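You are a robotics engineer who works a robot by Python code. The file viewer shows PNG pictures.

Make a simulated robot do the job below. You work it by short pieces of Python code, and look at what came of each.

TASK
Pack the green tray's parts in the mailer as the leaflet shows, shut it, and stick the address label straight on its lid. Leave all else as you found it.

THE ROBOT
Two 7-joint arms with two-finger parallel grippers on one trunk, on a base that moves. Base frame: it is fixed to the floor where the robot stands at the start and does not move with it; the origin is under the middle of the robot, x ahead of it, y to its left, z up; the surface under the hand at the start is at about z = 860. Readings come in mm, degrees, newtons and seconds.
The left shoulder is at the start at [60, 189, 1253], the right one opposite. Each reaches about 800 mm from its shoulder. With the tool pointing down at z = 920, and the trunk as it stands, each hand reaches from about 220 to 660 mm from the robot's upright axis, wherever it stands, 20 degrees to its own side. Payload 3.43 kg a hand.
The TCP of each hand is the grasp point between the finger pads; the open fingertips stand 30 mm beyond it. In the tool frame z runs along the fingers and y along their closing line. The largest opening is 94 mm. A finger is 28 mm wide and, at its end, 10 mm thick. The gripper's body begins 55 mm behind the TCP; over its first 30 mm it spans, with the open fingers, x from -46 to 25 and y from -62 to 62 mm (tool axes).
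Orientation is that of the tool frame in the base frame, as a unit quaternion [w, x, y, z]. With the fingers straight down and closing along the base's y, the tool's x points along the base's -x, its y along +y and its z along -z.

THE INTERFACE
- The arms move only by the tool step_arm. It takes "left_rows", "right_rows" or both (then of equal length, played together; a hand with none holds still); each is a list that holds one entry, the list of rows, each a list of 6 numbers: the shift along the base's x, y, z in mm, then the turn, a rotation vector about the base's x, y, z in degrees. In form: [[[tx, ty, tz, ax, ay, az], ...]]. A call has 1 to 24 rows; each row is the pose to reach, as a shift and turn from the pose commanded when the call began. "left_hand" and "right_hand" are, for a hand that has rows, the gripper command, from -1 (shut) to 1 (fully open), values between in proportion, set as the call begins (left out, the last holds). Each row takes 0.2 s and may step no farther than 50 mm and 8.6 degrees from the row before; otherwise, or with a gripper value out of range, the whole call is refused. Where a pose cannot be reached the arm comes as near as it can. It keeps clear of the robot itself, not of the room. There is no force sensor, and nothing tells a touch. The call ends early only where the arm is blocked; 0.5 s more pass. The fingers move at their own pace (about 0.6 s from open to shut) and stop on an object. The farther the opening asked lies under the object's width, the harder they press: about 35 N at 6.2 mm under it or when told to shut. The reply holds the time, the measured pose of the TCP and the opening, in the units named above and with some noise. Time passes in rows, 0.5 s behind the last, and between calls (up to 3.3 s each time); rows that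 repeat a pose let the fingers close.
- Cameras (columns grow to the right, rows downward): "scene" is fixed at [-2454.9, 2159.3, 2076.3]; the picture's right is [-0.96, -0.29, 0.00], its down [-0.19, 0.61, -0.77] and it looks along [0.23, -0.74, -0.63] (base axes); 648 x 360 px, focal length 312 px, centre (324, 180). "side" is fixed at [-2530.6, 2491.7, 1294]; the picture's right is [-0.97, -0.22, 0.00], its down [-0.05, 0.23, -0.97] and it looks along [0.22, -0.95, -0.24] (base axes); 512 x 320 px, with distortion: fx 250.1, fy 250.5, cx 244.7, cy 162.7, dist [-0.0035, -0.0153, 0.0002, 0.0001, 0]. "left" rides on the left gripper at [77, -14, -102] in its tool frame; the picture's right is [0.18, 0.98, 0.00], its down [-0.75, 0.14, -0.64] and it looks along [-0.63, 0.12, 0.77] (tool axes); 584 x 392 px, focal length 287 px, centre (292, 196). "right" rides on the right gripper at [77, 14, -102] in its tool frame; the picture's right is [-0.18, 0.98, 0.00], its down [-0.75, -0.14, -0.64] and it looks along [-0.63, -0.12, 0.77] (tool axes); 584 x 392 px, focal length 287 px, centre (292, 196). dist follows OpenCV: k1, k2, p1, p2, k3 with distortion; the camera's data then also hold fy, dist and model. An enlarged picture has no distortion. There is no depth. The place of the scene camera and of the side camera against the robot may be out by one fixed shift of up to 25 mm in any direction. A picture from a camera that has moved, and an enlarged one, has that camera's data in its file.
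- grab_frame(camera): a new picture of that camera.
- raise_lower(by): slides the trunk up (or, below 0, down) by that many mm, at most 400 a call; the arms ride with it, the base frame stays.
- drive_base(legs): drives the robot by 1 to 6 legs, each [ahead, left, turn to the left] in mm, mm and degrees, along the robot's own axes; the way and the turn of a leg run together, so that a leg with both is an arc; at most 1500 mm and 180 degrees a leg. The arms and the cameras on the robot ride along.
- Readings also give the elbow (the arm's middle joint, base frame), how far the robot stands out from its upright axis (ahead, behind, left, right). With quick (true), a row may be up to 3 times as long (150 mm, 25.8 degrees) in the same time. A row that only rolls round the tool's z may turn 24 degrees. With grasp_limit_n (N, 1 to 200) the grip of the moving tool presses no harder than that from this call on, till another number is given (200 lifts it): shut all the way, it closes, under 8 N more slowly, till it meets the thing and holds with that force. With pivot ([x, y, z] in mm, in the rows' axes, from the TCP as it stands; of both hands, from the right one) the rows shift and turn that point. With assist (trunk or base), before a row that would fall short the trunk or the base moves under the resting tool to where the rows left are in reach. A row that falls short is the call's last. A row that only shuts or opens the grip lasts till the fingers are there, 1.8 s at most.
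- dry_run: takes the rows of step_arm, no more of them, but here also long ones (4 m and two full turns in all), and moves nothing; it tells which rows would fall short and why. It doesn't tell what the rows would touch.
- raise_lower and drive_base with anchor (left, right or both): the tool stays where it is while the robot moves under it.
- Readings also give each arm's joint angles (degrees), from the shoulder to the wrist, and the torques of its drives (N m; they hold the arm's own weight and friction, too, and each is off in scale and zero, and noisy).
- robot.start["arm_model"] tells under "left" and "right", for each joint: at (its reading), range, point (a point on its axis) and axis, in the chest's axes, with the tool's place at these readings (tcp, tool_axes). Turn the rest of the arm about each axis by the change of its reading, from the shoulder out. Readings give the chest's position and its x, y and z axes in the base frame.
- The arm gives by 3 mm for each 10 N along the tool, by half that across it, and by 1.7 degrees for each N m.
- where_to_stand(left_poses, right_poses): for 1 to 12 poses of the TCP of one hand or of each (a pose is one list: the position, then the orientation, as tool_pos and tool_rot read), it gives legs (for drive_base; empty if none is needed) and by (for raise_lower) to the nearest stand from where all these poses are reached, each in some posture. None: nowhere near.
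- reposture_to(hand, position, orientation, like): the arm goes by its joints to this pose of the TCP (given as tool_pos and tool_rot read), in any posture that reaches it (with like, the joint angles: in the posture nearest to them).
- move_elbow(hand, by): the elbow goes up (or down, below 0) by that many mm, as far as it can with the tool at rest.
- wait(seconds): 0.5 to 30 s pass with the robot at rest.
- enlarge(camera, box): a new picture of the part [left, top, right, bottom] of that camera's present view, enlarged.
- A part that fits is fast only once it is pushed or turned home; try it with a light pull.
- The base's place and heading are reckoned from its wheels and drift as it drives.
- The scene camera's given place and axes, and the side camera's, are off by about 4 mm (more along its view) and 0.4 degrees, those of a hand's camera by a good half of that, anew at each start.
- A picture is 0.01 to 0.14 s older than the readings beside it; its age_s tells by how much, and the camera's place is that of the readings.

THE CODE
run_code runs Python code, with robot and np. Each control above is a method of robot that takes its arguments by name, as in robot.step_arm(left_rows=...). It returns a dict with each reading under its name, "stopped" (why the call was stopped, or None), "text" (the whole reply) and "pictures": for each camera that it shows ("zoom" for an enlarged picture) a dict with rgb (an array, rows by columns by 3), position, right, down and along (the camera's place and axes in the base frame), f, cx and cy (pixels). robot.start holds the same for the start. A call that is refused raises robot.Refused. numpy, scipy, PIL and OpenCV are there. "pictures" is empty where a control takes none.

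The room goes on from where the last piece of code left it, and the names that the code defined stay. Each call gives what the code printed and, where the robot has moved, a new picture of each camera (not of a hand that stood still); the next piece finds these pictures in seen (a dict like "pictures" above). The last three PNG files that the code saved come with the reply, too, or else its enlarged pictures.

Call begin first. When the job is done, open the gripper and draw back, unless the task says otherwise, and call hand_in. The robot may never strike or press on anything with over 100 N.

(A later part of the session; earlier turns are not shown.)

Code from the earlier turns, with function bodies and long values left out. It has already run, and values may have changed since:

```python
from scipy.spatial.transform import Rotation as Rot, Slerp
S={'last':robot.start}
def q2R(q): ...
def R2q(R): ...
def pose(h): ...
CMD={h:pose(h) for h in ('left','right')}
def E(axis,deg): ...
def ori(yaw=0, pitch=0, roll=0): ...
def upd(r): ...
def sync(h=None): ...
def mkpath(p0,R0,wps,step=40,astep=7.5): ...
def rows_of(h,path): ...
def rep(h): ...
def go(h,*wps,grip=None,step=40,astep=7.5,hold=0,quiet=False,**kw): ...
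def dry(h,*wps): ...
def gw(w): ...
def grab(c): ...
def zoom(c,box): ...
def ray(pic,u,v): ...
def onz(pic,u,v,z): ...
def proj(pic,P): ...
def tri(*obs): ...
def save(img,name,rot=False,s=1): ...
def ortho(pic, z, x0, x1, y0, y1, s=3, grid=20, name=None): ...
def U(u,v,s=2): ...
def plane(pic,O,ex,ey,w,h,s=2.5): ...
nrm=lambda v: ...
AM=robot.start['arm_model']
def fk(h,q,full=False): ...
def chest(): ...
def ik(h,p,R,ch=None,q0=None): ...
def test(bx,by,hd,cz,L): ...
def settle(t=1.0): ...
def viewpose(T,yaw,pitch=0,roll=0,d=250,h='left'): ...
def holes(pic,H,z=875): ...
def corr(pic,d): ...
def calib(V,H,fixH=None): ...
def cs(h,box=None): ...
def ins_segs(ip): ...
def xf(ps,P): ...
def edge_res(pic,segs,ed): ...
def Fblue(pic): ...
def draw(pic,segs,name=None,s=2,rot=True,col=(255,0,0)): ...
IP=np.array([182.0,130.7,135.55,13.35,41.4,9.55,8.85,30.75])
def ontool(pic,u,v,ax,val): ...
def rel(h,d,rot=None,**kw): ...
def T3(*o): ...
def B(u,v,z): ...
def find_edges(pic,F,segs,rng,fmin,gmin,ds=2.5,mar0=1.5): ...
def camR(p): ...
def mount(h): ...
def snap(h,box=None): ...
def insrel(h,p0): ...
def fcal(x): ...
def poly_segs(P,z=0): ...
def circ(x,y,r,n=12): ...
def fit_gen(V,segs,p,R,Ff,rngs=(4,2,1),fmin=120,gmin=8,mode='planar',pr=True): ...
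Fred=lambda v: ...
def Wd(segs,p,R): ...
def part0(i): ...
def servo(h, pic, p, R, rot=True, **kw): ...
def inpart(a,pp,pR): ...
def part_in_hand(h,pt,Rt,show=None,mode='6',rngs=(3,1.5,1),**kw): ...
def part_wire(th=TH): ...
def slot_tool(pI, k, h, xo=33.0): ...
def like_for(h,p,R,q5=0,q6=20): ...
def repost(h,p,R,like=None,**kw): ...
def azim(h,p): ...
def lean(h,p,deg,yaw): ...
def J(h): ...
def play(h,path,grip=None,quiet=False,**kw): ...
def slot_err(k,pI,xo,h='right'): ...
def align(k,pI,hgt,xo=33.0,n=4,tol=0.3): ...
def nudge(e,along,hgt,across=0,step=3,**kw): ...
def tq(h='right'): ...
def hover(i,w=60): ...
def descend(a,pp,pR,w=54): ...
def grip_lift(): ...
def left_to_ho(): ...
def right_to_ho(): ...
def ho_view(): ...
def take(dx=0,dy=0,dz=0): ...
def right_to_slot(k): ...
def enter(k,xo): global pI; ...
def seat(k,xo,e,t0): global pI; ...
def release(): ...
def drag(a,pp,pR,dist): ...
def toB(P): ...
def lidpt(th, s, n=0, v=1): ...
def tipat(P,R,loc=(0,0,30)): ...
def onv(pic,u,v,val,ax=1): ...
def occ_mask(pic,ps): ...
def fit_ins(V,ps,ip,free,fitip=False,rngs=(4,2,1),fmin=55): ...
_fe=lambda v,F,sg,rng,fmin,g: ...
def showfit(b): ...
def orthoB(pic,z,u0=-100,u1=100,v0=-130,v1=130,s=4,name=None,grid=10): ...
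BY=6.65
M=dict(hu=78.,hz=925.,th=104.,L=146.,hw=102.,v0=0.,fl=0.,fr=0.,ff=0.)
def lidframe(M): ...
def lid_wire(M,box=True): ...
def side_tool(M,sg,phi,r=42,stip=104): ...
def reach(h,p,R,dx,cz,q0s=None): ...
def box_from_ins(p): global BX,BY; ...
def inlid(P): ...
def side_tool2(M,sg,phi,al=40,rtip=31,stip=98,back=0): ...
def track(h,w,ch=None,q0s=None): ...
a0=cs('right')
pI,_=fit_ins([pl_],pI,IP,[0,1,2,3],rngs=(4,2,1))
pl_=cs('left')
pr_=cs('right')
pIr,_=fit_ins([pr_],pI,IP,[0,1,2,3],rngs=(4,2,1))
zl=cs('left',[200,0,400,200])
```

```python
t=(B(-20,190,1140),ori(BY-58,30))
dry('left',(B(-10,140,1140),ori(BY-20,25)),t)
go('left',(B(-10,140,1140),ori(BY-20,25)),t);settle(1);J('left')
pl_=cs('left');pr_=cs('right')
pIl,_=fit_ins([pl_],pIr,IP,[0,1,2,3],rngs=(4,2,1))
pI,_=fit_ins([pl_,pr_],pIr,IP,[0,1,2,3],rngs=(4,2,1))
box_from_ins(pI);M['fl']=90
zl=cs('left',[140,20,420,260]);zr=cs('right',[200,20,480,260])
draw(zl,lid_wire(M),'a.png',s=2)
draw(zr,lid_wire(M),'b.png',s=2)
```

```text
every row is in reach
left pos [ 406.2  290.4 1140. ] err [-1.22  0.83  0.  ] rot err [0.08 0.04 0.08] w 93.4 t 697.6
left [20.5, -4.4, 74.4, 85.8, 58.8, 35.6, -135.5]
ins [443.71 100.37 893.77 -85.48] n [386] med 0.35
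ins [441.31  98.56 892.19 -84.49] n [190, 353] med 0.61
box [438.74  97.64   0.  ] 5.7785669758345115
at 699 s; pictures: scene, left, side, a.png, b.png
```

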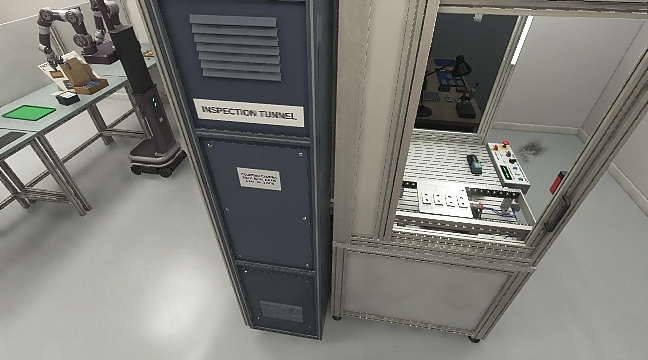

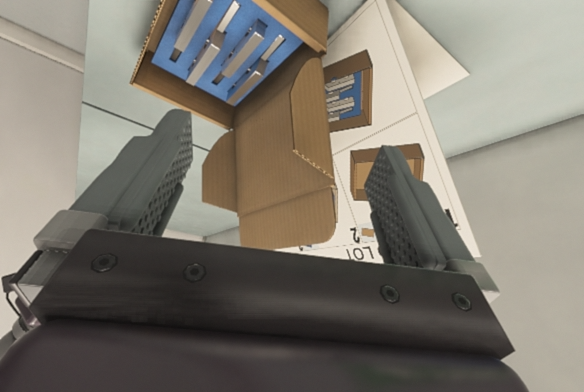

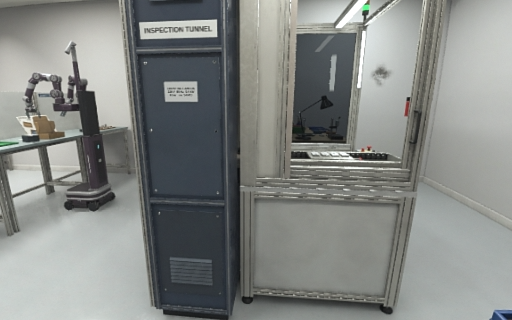

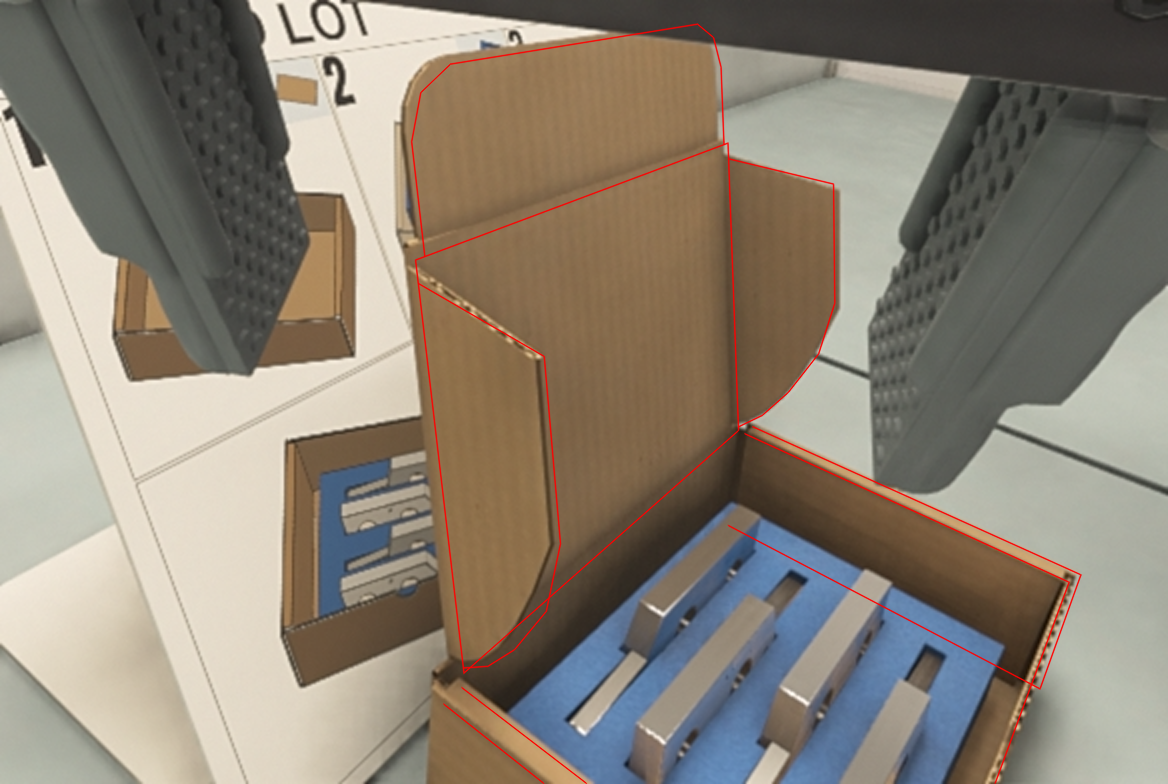

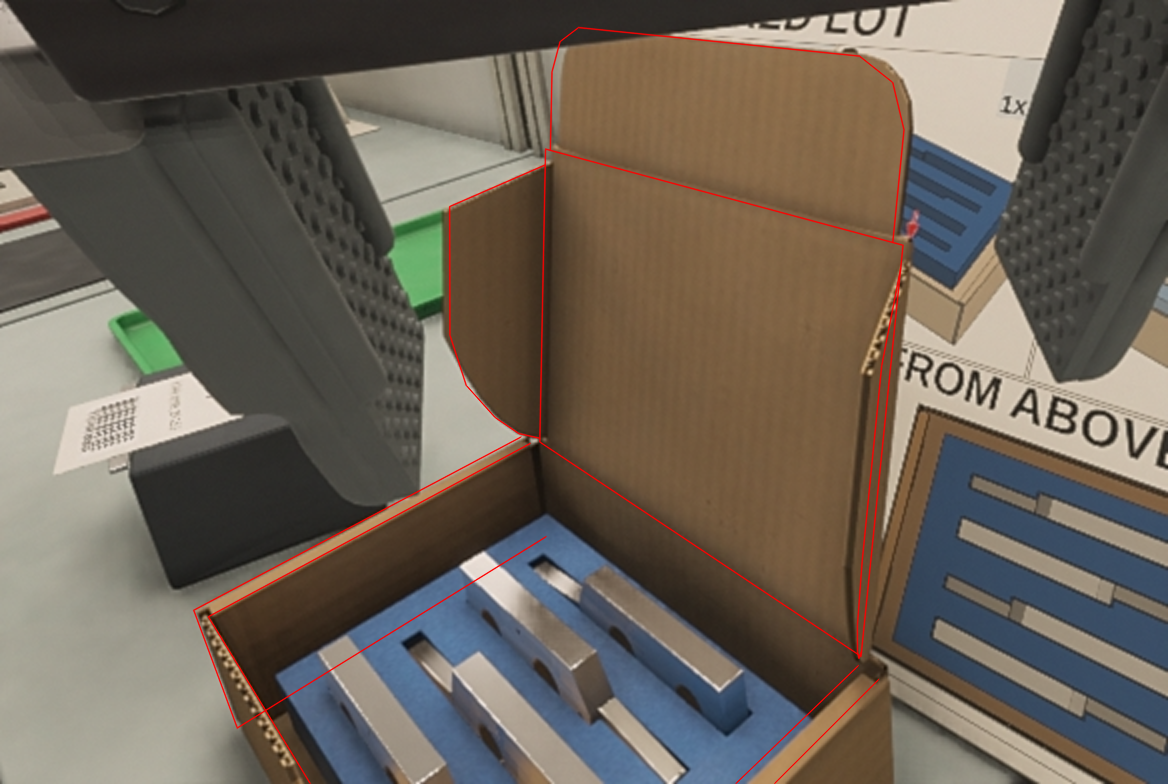

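```python
pI=0.5*(pIr+pIl);box_from_ins(pI);M['fr']=62;M['th']=102.5
SF=[(2,0),(12,11),(26,25),(44,38),(66,50),(125,50),(141,0)]
J('right')
for al in(35,40):
    w=[side_tool2(M,-1,62,al,back=70),side_tool2(M,-1,62,al)]+[side_tool2(M,-1,f,al) for f in range(70,141,10)]
    dry('right',*w)
    q=S['last']['right_joint angles']
    for p,R in w:
        q,e=ik('right',p,R,q0=q);print(p,np.round(q),e)
draw(zr,lid_wire(M),'b.png',s=2)
```

```text
box [439.47  99.73   0.  ] 5.294322835995306
right [17.9, -16.7, 80.3, 97.1, 74.9, 29.5, -141.0]
every row is in reach
[ 493.45  -40.87 1117.54] [   0.    4.   67.   90.   91.   15. -112.] 0.0
[ 513.82  -20.06 1053.88] [  -3.   15.   76.   71.   98.   14. -117.] 0.0
[ 510.59  -14.18 1054.47] [  -7.   10.   82.   68.  105.    8. -113.] 0.0
[ 507.73   -6.3  1054.94] [ -12.    7.   88.   63.  112.    0. -107.] 0.0
[ 506.25    1.97 1055.1 ] [-17.   6.  91.  58. 117.  -8. -99.] 0.0
[ 506.18   10.37 1054.94] [-22.   9.  90.  55. 122. -17. -91.] 0.0
[ 507.55   18.65 1054.47] [-26.  13.  87.  51. 127. -25. -85.] 0.0
[ 510.3    26.55 1053.71] [-28.  20.  82.  47. 132. -33. -80.] 0.0
[ 514.35   33.84 1052.66] [-30.  27.  77.  43. 138. -42. -76.] 0.0
[ 519.58   40.29 1051.38] [-31.  34.  70.  38. 142. -50. -72.] 0.0
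right hand would fall short: row 6, 7, 8, 9, 10, 11 (row 6: joint 3, 5 at its end (1 is at the shoulder); short by 11.0 mm and 11.0 degrees; another posture of the arm reaches the last pose; with assist the robot looks for a place from which the rows are in reach)
[ 486.67  -44.76 1113.67] [   2.   -7.   83.   83.  100.   18. -122.] 0.0
[ 511.78  -21.22 1052.72] [  -2.    8.   89.   63.  107.   17. -126.] 0.0
[ 508.42  -15.1  1053.34] [  -6.    3.   94.   61.  124.   10. -132.] 0.0
[ 505.43   -6.87 1053.83] [ -11.    3.   94.   61.  163.    5. -159.] 8.7
[ 503.88    1.75 1054.  ] [-19.   4.  94.  60.  72. -10. -52.] 0.0
[ 503.82   10.52 1053.83] [-24.  12.  83.  65.  85. -18. -53.] 0.0
[ 505.24   19.15 1053.34] [-28.  19.  74.  66.  99. -24. -55.] 0.0
[ 508.11   27.39 1052.54] [-31.  27.  66.  65. 112. -31. -57.] 0.0
[ 512.34   35.   1051.45] [-33.  34.  60.  61. 123. -39. -59.] 0.0
[ 517.79   41.73 1050.11] [-33.  41.  53.  56. 132. -47. -59.] 0.0
at 699 s; pictures: scene, side, b.png
```

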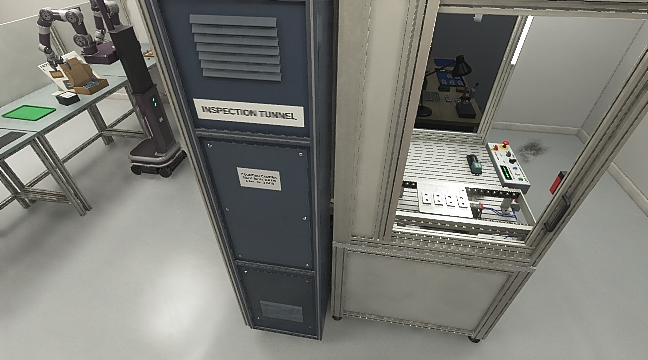

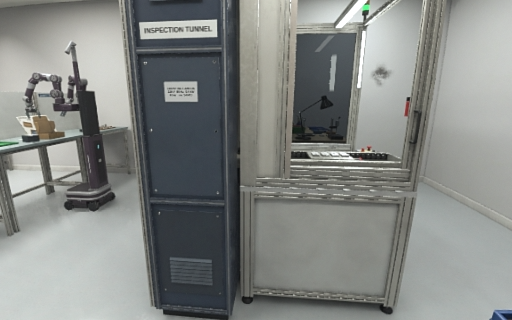

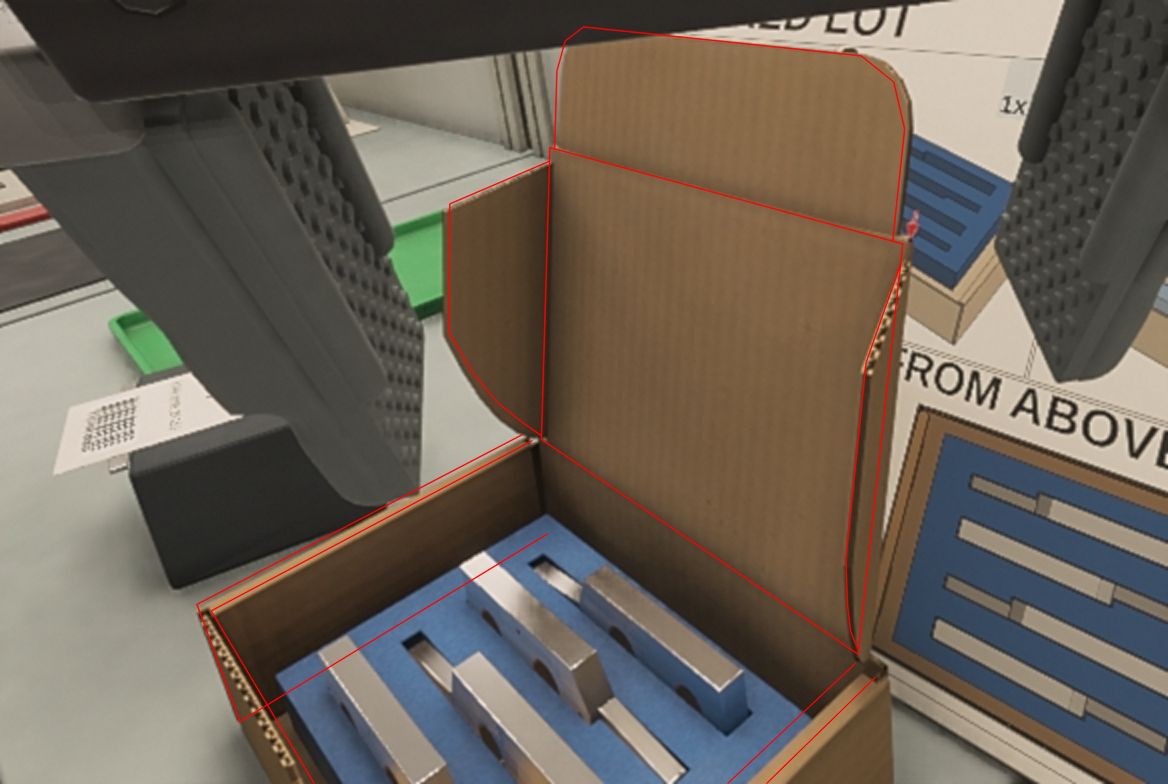

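```python
M['v0']=-2.5
ST=lambda f,back=0:side_tool2(M,-1,f,34,rtip=33,stip=98,back=back)
go('right',ST(62,90),ST(62,45),grip=gw(50));settle(1)
pl_=cs('left');pr_=cs('right');J('right');rep('right')
draw(pl_,lid_wire(M),'a.png')
draw(pr_,lid_wire(M),'b.png')
dry('right',ST(62),*[ST(f) for f in range(70,141,10)])
```

```text
right pos [ 498.3  -34.9 1096.9] err [-1.93  0.02  1.2 ] rot err [-0.17 -0.12 -0.05] w 50.1 t 700.3
right [-0.7, 5.4, 72.4, 82.6, 88.0, 14.1, -108.8]
right pos [ 498.3  -35.1 1097.1] err [-1.93 -0.18  1.4 ] rot err [-0.08 -0.1   0.08] w 50.1 t 701.3
every row is in reach
at 701 s; pictures: scene, right, side, a.png, b.png
```

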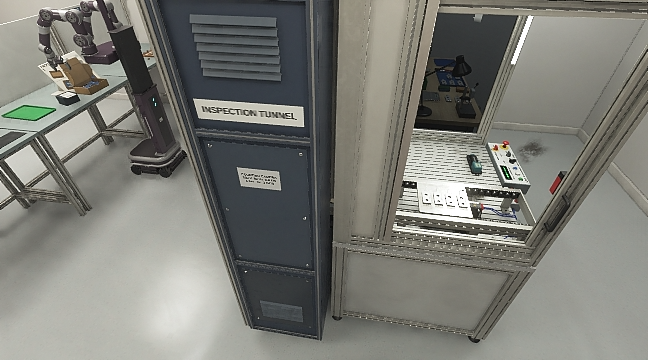

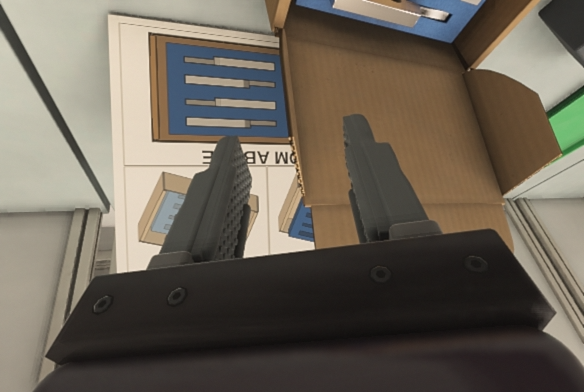

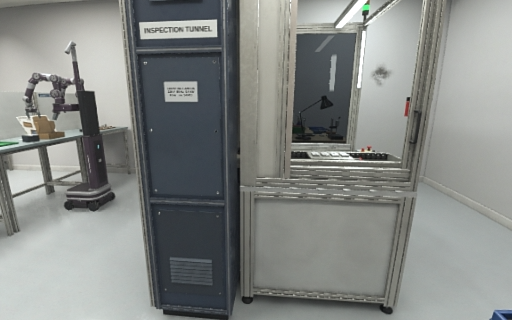

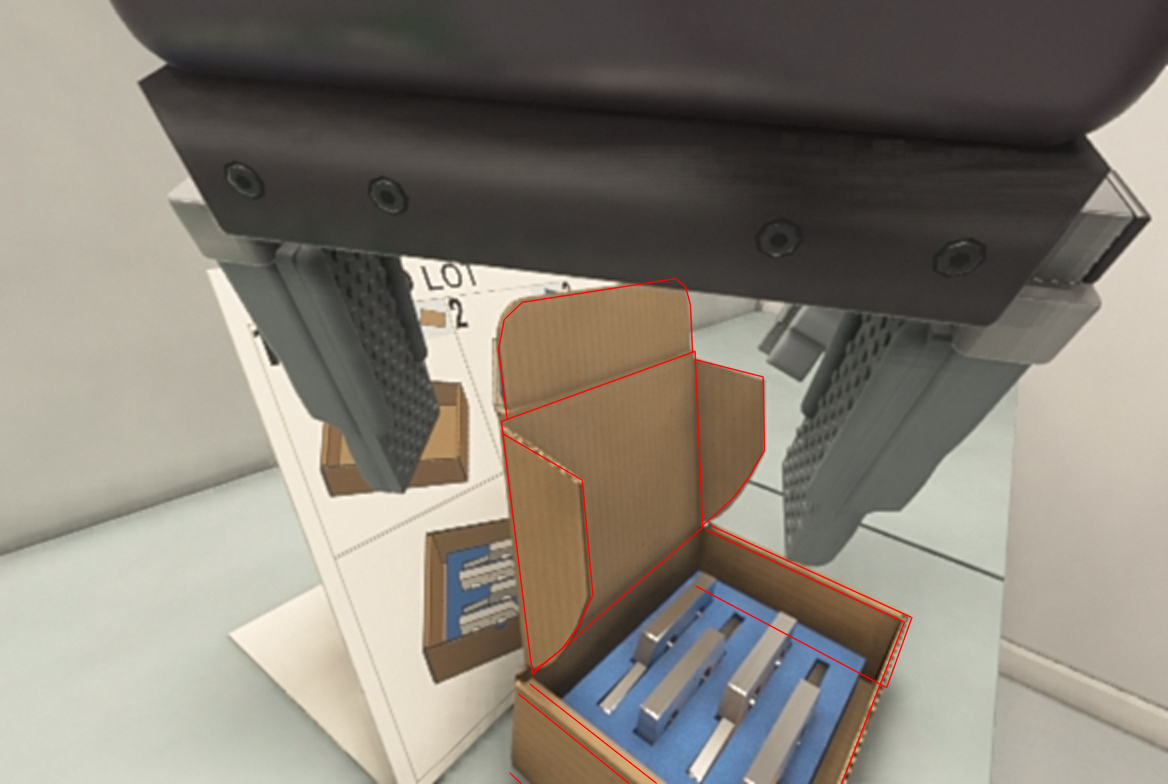

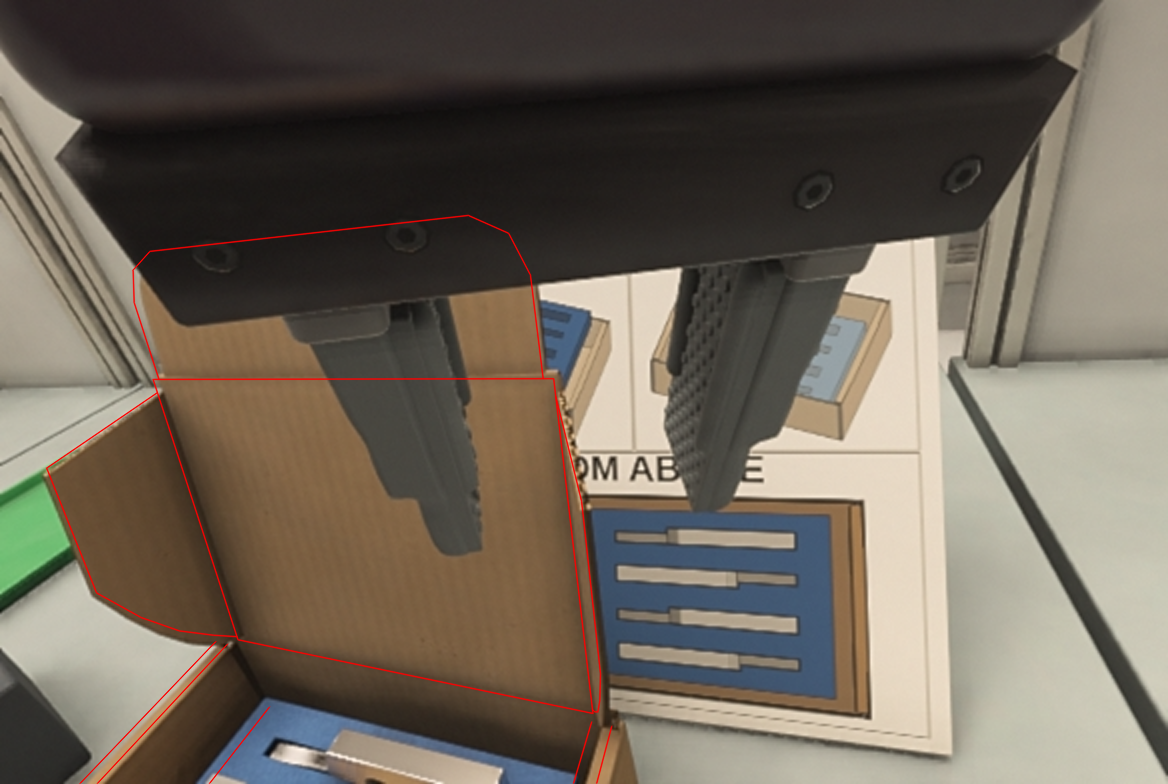

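```python
M['v0']=-3.2;M['th']=103.2
go('right',ST(62),step=20)
rel('right',[0,0,0],grip=-1,hold=4,grasp_limit_n=200)
go('right',*[ST(f) for f in range(66,123,4)],astep=5.5);settle(.5)
a0=cs('left');J('right');M['fr']=122
draw(a0,lid_wire(M),'c.png')
go('right',*[ST(f) for f in (126,130,133,136)],astep=5.5);settle(.7)
pl_=cs('left');pr_=cs('right');J('right');M['fr']=136
draw(pl_,lid_wire(M),'a.png')
draw(pr_,lid_wire(M),'b.png')
fit_ins([pl_],pI,IP,[0,1,2,3],rngs=(4,2,1))
```

```text
right pos [ 511.6  -22.3 1054.5] err [-2.74  0.15 -0.16] rot err [-0.25  0.1   0.04] w 50.1 t 702.3
right pos [ 511.8  -21.8 1055. ] err [-2.54  0.65  0.34] rot err [-0.25  0.1   0.04] w 5.5 t 703.8
right pos [ 508.9   26.6 1055.7] err [-2.53 -0.64  1.44] rot err [ 0.09  0.26 -0.07] w 5.5 t 707.2
right [-28.0, 23.0, 70.9, 58.0, 132.5, -32.0, -78.0]
right pos [ 515.3   37.4 1054.6] err [-2.66  0.09  2.08] rot err [ 0.11  0.11 -0.02] w 5.6 t 709.4
right [-30.1, 32.3, 63.6, 51.8, 140.1, -43.3, -72.2]
ins [444.61 100.91 891.18 -85.7 ] n [385] med 0.28
at 710 s; pictures: scene, right, side, c.png, a.png, b.png
```

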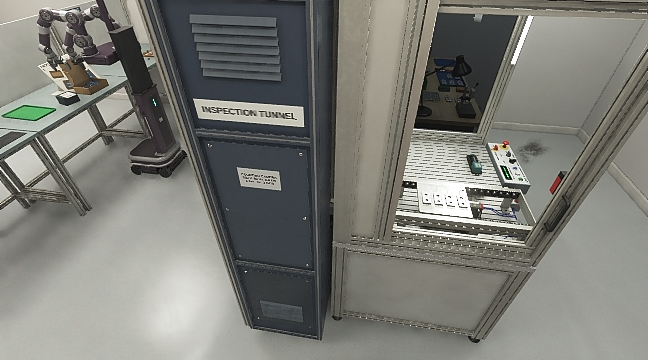

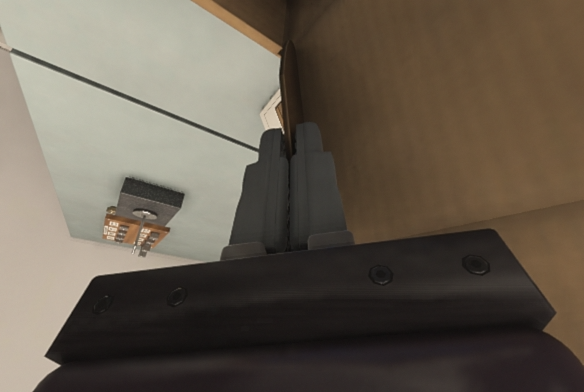

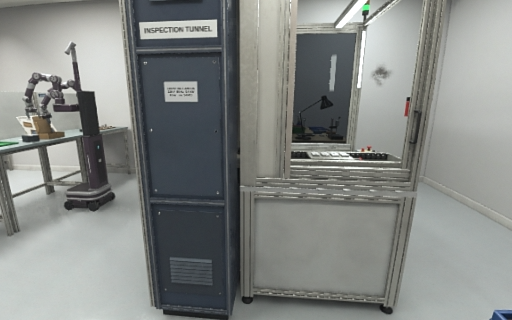

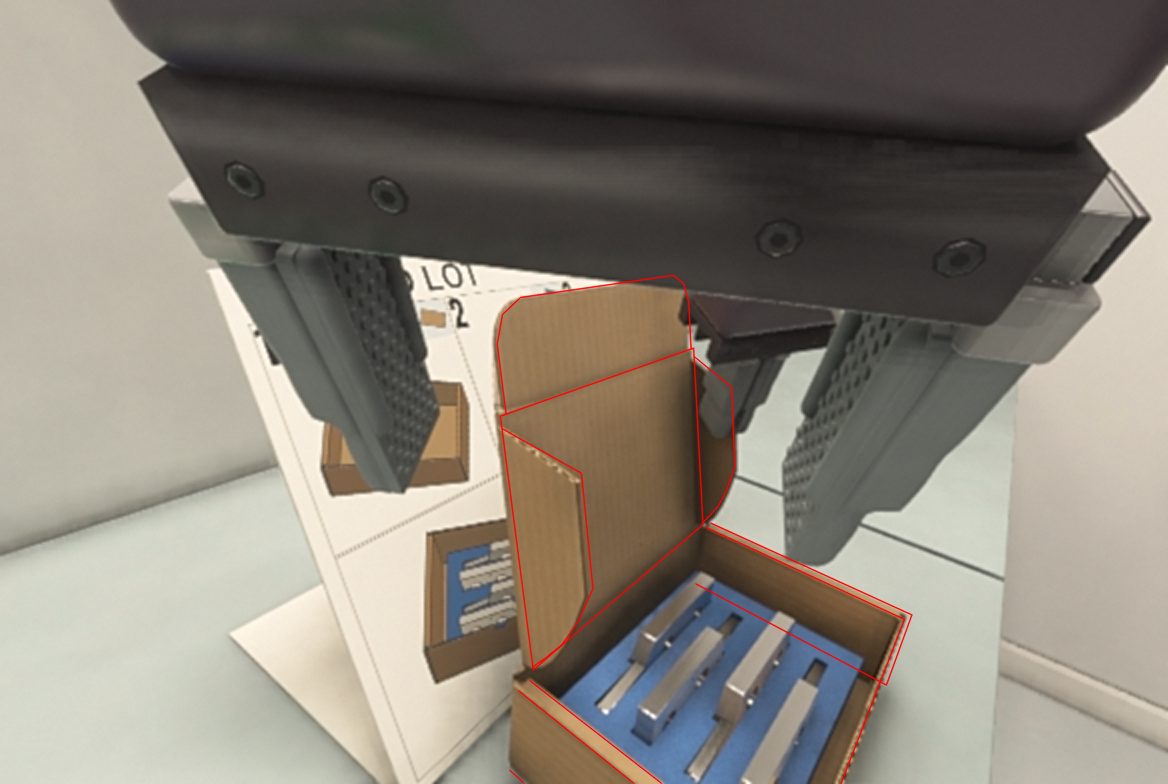

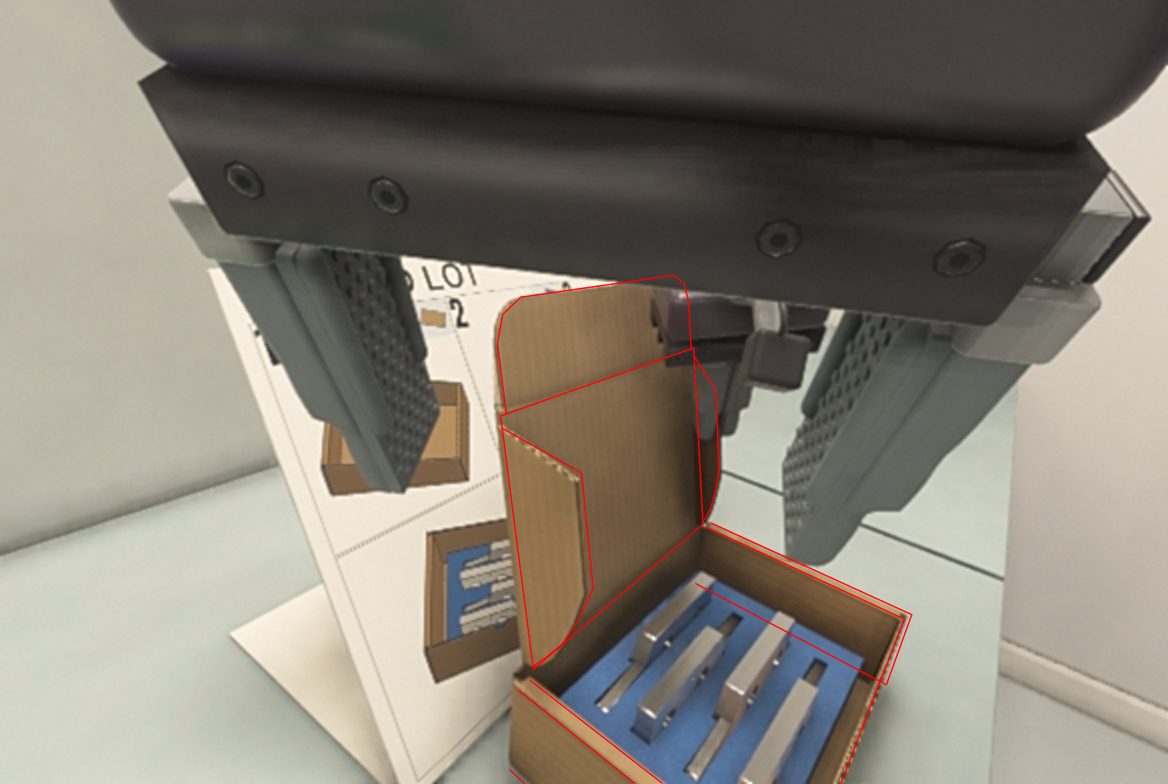

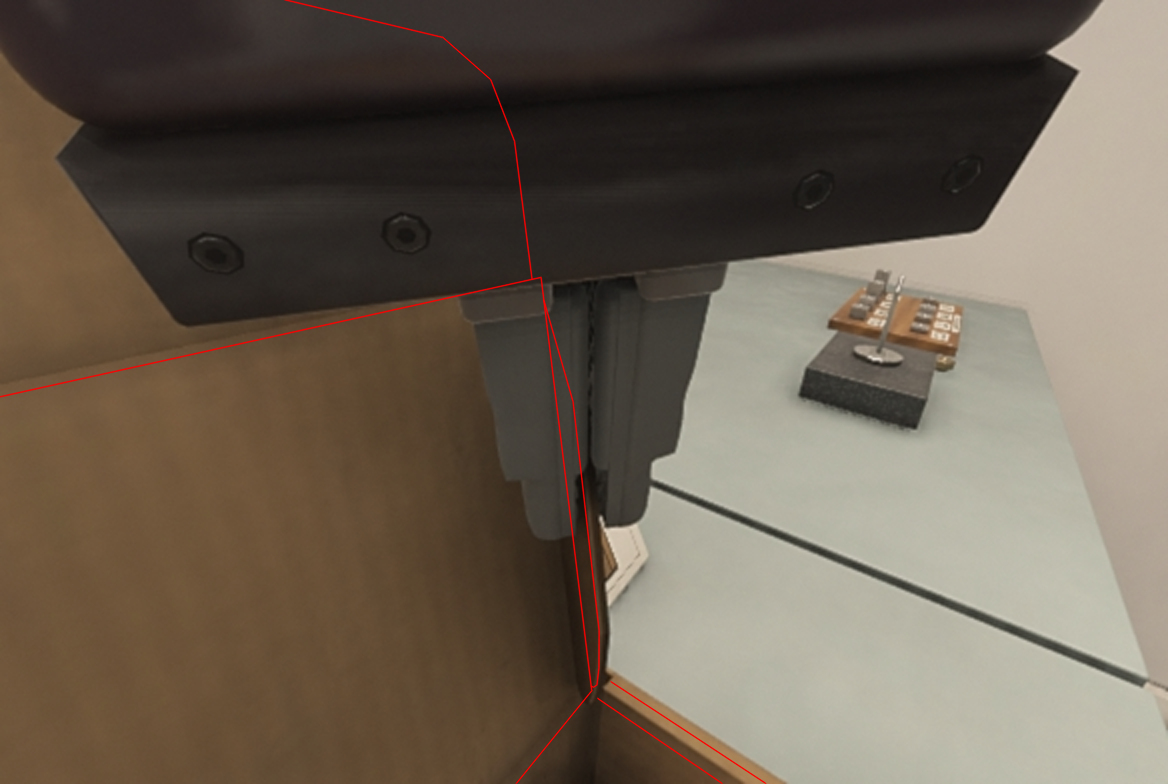

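```python
go('right',*[ST(f) for f in range(132,91,-4)],ST(90),astep=5.5)
rel('right',[0,0,0],grip=gw(60),hold=3);settle(.7)
a0=cs('right');M['fr']=90
draw(a0,lid_wire(M),'c.png')
go('right',ST(90,70),grip=1);J('right')
go('right',(B(-10,-118,1140),ori(BY,12)));settle(1);J('right')
pl_=cs('left');pr_=cs('right')
pIr,_=fit_ins([pr_],pI,IP,[0,1,2,3],rngs=(4,2,1))
pIl,_=fit_ins([pl_],pI,IP,[0,1,2,3],rngs=(4,2,1))
print(toB(pr_['position']))
zr=cs('right',[150,0,450,220])
save(zr,'a.png',True,2)
draw(pl_,lid_wire(M),'b.png')
```

```text
right pos [ 504.7   -0.8 1057.8] err [-1.83 -1.09  1.81] rot err [-0.51  0.25 -0.03] w 5.4 t 713.0
right pos [ 503.9    0.3 1057.7] err [-2.63  0.01  1.71] rot err [-0.06  0.16  0.06] w 59.6 t 714.5
right pos [ 479.   -2. 1123.] err [-2.78  0.    1.57] rot err [-0.17  0.15  0.04] w 93.7 t 716.7
right [-18.3, -2.0, 71.2, 87.5, 117.8, -8.2, -98.6]
right pos [ 436.9  -19.9 1141.5] err [-3.51 -1.21  1.5 ] rot err [ 0.12 -0.07  0.14] w 93.7 t 717.7
right [-16.8, 11.0, 40.2, 114.5, 126.7, -4.9, -108.1]
ins [441.81  96.97 895.04 -85.14] n [180] med 0.21
ins [444.39 100.77 891.38 -86.02] n [378] med 0.37
[-105.85 -105.23 1220.29]
at 719 s; pictures: scene, right, side, c.png, a.png, b.png
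```

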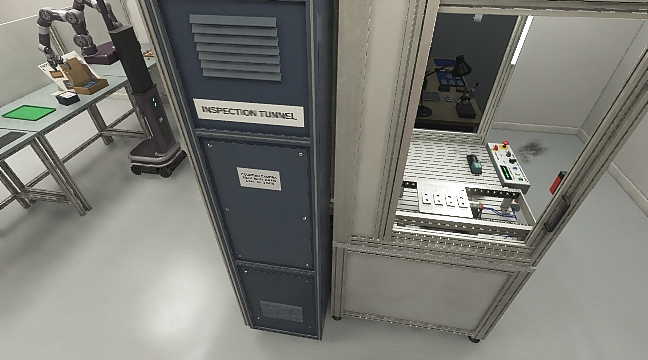

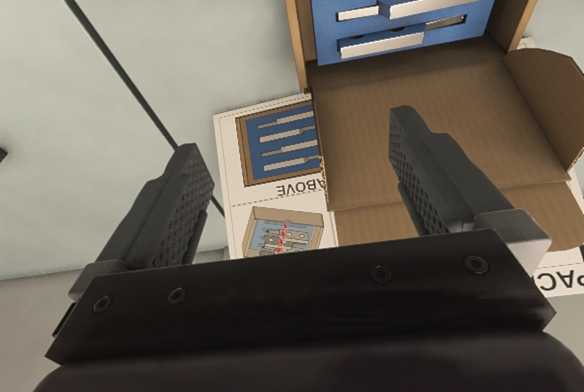

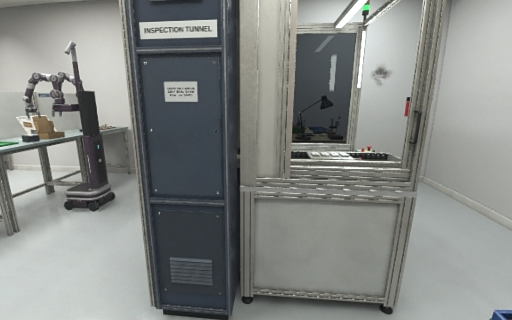

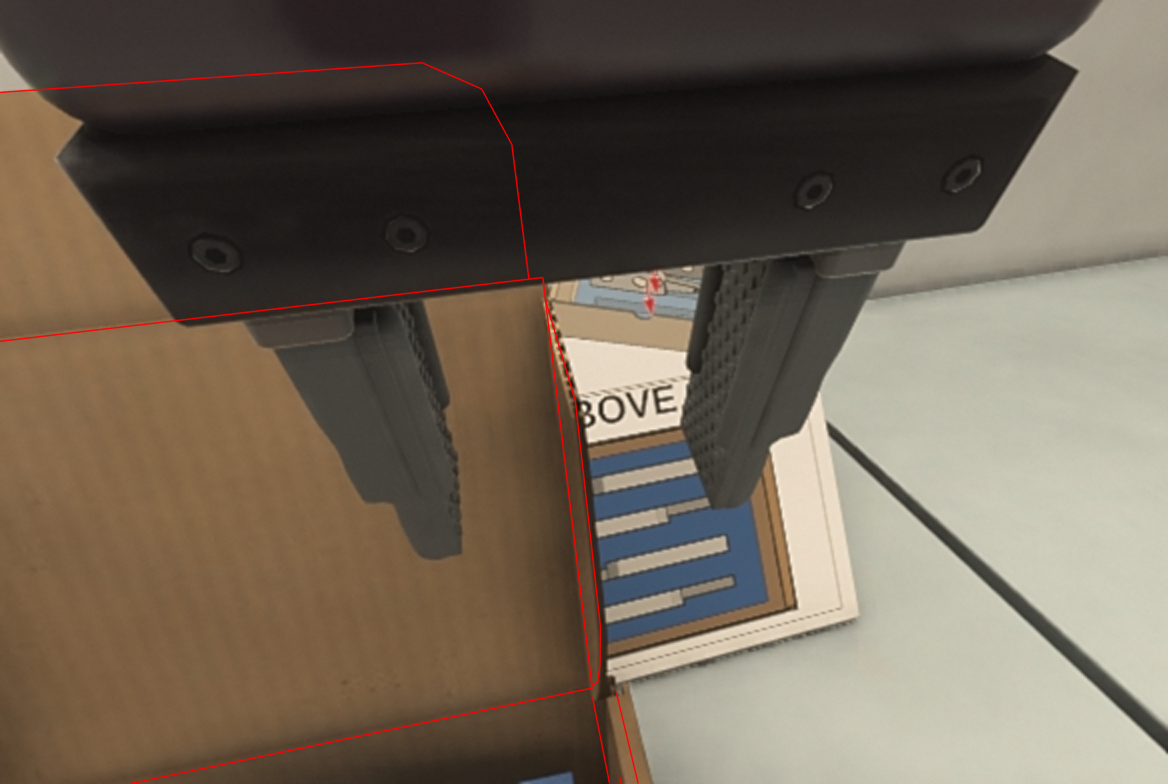

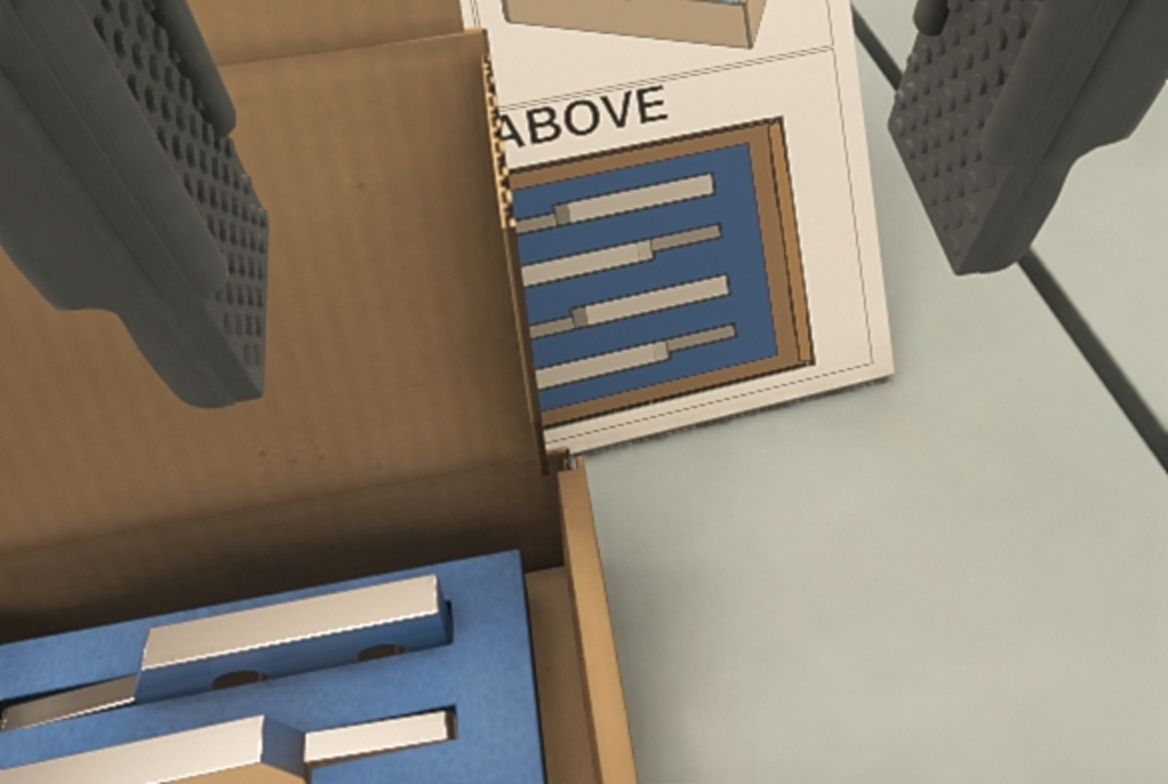

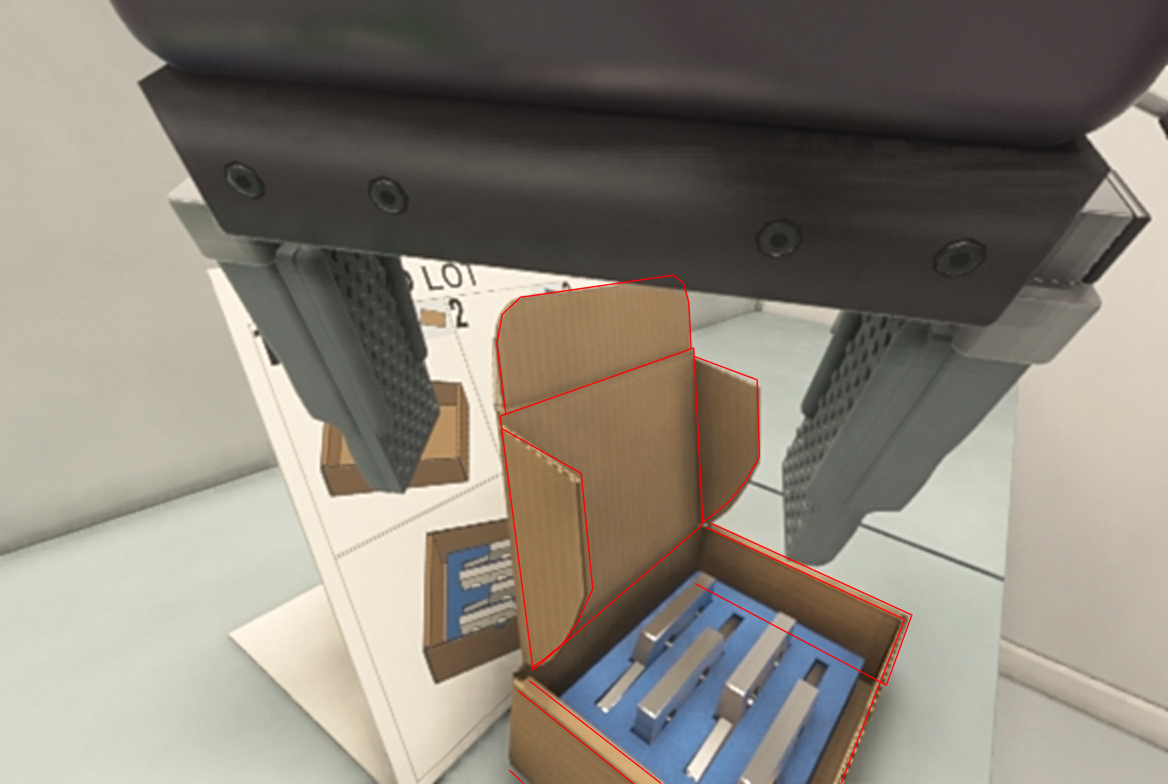

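```python
pI=0.5*(pIr+pIl);box_from_ins(pI);M['v0']=-1.5;M['L']=148
def crease(M,th):
    t=np.radians(th);return B(M['hu']-M['L']*np.cos(t),M['v0'],M['hz']+M['L']*np.sin(t))
def front_tool(M,th,phi,al=30,sx=1,vc=-40,rtip=24,back=0,dl=0):
    Rb=E('z',BY);p=np.radians(th-phi);a=np.radians(al)
    d=Rb.apply([-np.cos(p),0,np.sin(p)]);v=Rb.apply([0,1,0])
    z=-(np.cos(a)*d-np.sin(a)*v);x=sx*(-np.cos(a)*v-np.sin(a)*d)
    R=Rot.from_matrix(np.stack([x,np.cross(z,x),z],1))
    t=np.radians(th);s=Rb.apply([-np.cos(t),0,np.sin(t)])
    return crease(M,th)+dl*s+vc*v+rtip*d-(30+back)*z,R
RG=np.array(AM['right']['range'])
def track2(h,w,ch,starts):
    out=[]
    for q0 in starts:
        q=np.array(q0,float);es=[];qs=[]
        for p,R in w:
            q,e=ik(h,p,R,ch,q);es.append(e);qs.append(q)
            if e>5: break
        qs=np.array(qs)
        if max(es)>1: continue
        mg=np.minimum(qs-RG[:,0],RG[:,1]-qs).min();jump=np.abs(np.diff(qs,axis=0)).max()
        out.append((jump-1.0*min(mg,15),round(mg),round(jump),qs))
    return min(out,key=lambda o:o[0]) if out else None
c,Rc=chest()
starts=[[-10,50,20,80,0,40,-90],[-10,50,20,80,0,40,90],[0,60,10,70,-140,-60,50],[0,60,10,70,140,-60,-50],[0,60,10,70,-140,-60,-130]]
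import time;t0=time.time()
res={}
for dx,cz in[(0,1350),(-60,1300),(-120,1260)]:
  for al in(0,25,45):
    for sx in(1,-1):
        w=[front_tool(M,103,f,al,sx) for f in (0,17,34,51,68,85,100)]+[front_tool(M,th,th-3,al,sx) for th in (85,68,50)]
        o=track2('right',w,(np.r_[(c+Rc@[dx,0,0])[:2],cz],Rc),starts)
        res[dx,cz,al,sx]=o
        print(dx,cz,al,sx,None if o is None else (o[1],o[2],np.round(o[3][0]),np.round(o[3][6]),np.round(o[3][-1])))
print(time.time()-t0)
```

```text
box [440.51  98.     0.  ] 4.688210144146115
0 1350 0 1 None
0 1350 0 -1 None
0 1350 25 1 (1, 52, array([  -5.,   55.,    7.,   78., -146.,  -54.,   78.]), array([-18.,  35.,  94.,  56.,  -4., -92., -89.]), array([ -46.,   49.,   94.,   64.,   26., -112.,  -77.]))
0 1350 25 -1 None
0 1350 45 1 (7, 34, array([   2.,   56.,   13.,   77., -126.,  -60.,   56.]), array([  2.,  46.,  74.,  67., -44., -93., -93.]), array([   1.,   52.,   87.,   68.,  -45., -108., -107.]))
0 1350 45 -1 None
-60 1300 0 1 None
-60 1300 0 -1 None
-60 1300 25 1 (1, 67, array([  -5.,   62.,    1.,   59., -152.,  -70.,   88.]), array([-14.,  23.,  94.,  55.,  -9., -79., -88.]), array([ -28.,   30.,   94.,   73.,    7., -105.,  -87.]))
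-60 1300 25 -1 None
-60 1300 45 1 (14, 35, array([   2.,   63.,    4.,   63., -131.,  -71.,   71.]), array([  2.,  40.,  66.,  71., -44., -85., -85.]), array([   0.,   38.,   81.,   79.,  -43., -101., -100.]))
-60 1300 45 -1 None
-120 1260 0 1 None
-120 1260 0 -1 None
-120 1260 25 1 None
-120 1260 25 -1 None
-120 1260 45 1 (16, 36, array([   2.,   82.,   -8.,   31., -135.,  -88.,   89.]), array([  1.,  36.,  63.,  64., -45., -76., -76.]), array([  0.,  28.,  79.,  78., -42., -91., -91.]))
-120 1260 45 -1 None
22.447239875793457
at 719 s; pictures: none, as the robot has not moved
```

```python
go('right',(B(0,-190,1180),ori(BY+50,25)));J('right')
rel('left',[40,0,45])
r=upd(robot.drive_base(legs=[[-50,0,0]]));print(r['stopped'])
r=upd(robot.raise_lower(by=-50));print(r['stopped']);sync()
print(chest());settle(1)
pl_=cs('left');pr_=cs('right');J('left');J('right')
pIr,_=fit_ins([pr_],pI,IP,[0,1,2,3],rngs=(6,4,2,1))
pIl,_=fit_ins([pl_],pI,IP,[0,1,2,3],rngs=(6,4,2,1))
pI=0.5*(pIr+pIl);box_from_ins(pI)
draw(pl_,lid_wire(M),'a.png')
draw(pr_,lid_wire(M),'b.png')
```

```text
right pos [ 453.4  -92.  1182.3] err [-2.64 -0.64  2.3 ] rot err [-0.04 -0.12  0.15] w 93.7 t 720.6
right [13.0, 5.9, 38.4, 119.3, 81.8, 21.7, -138.9]
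left pos [ 447.3  289.2 1185.2] err [-0.12 -0.37  0.2 ] rot err [-0.02  0.09  0.05] w 93.4 t 721.6
None
None
(array([   8.2,   34.4, 1321.2]), array([[ 0.99, -0.13,  0.  ],
       [ 0.13,  0.99,  0.  ],
       [-0.  , -0.  ,  1.  ]]))
left [17.1, -2.1, 64.9, 84.4, 51.4, 39.2, -122.3]
right [13.1, 5.6, 39.0, 118.9, 81.5, 21.7, -138.6]
ins [440.59 100.69 893.85 -85.09] n [431] med 0.23
ins [443.88  99.59 894.38 -85.89] n [366] med 0.33
box [439.65  99.28   0.  ] 4.780393703351638
at 725 s; pictures: scene, right, left, side, a.png, b.png
```

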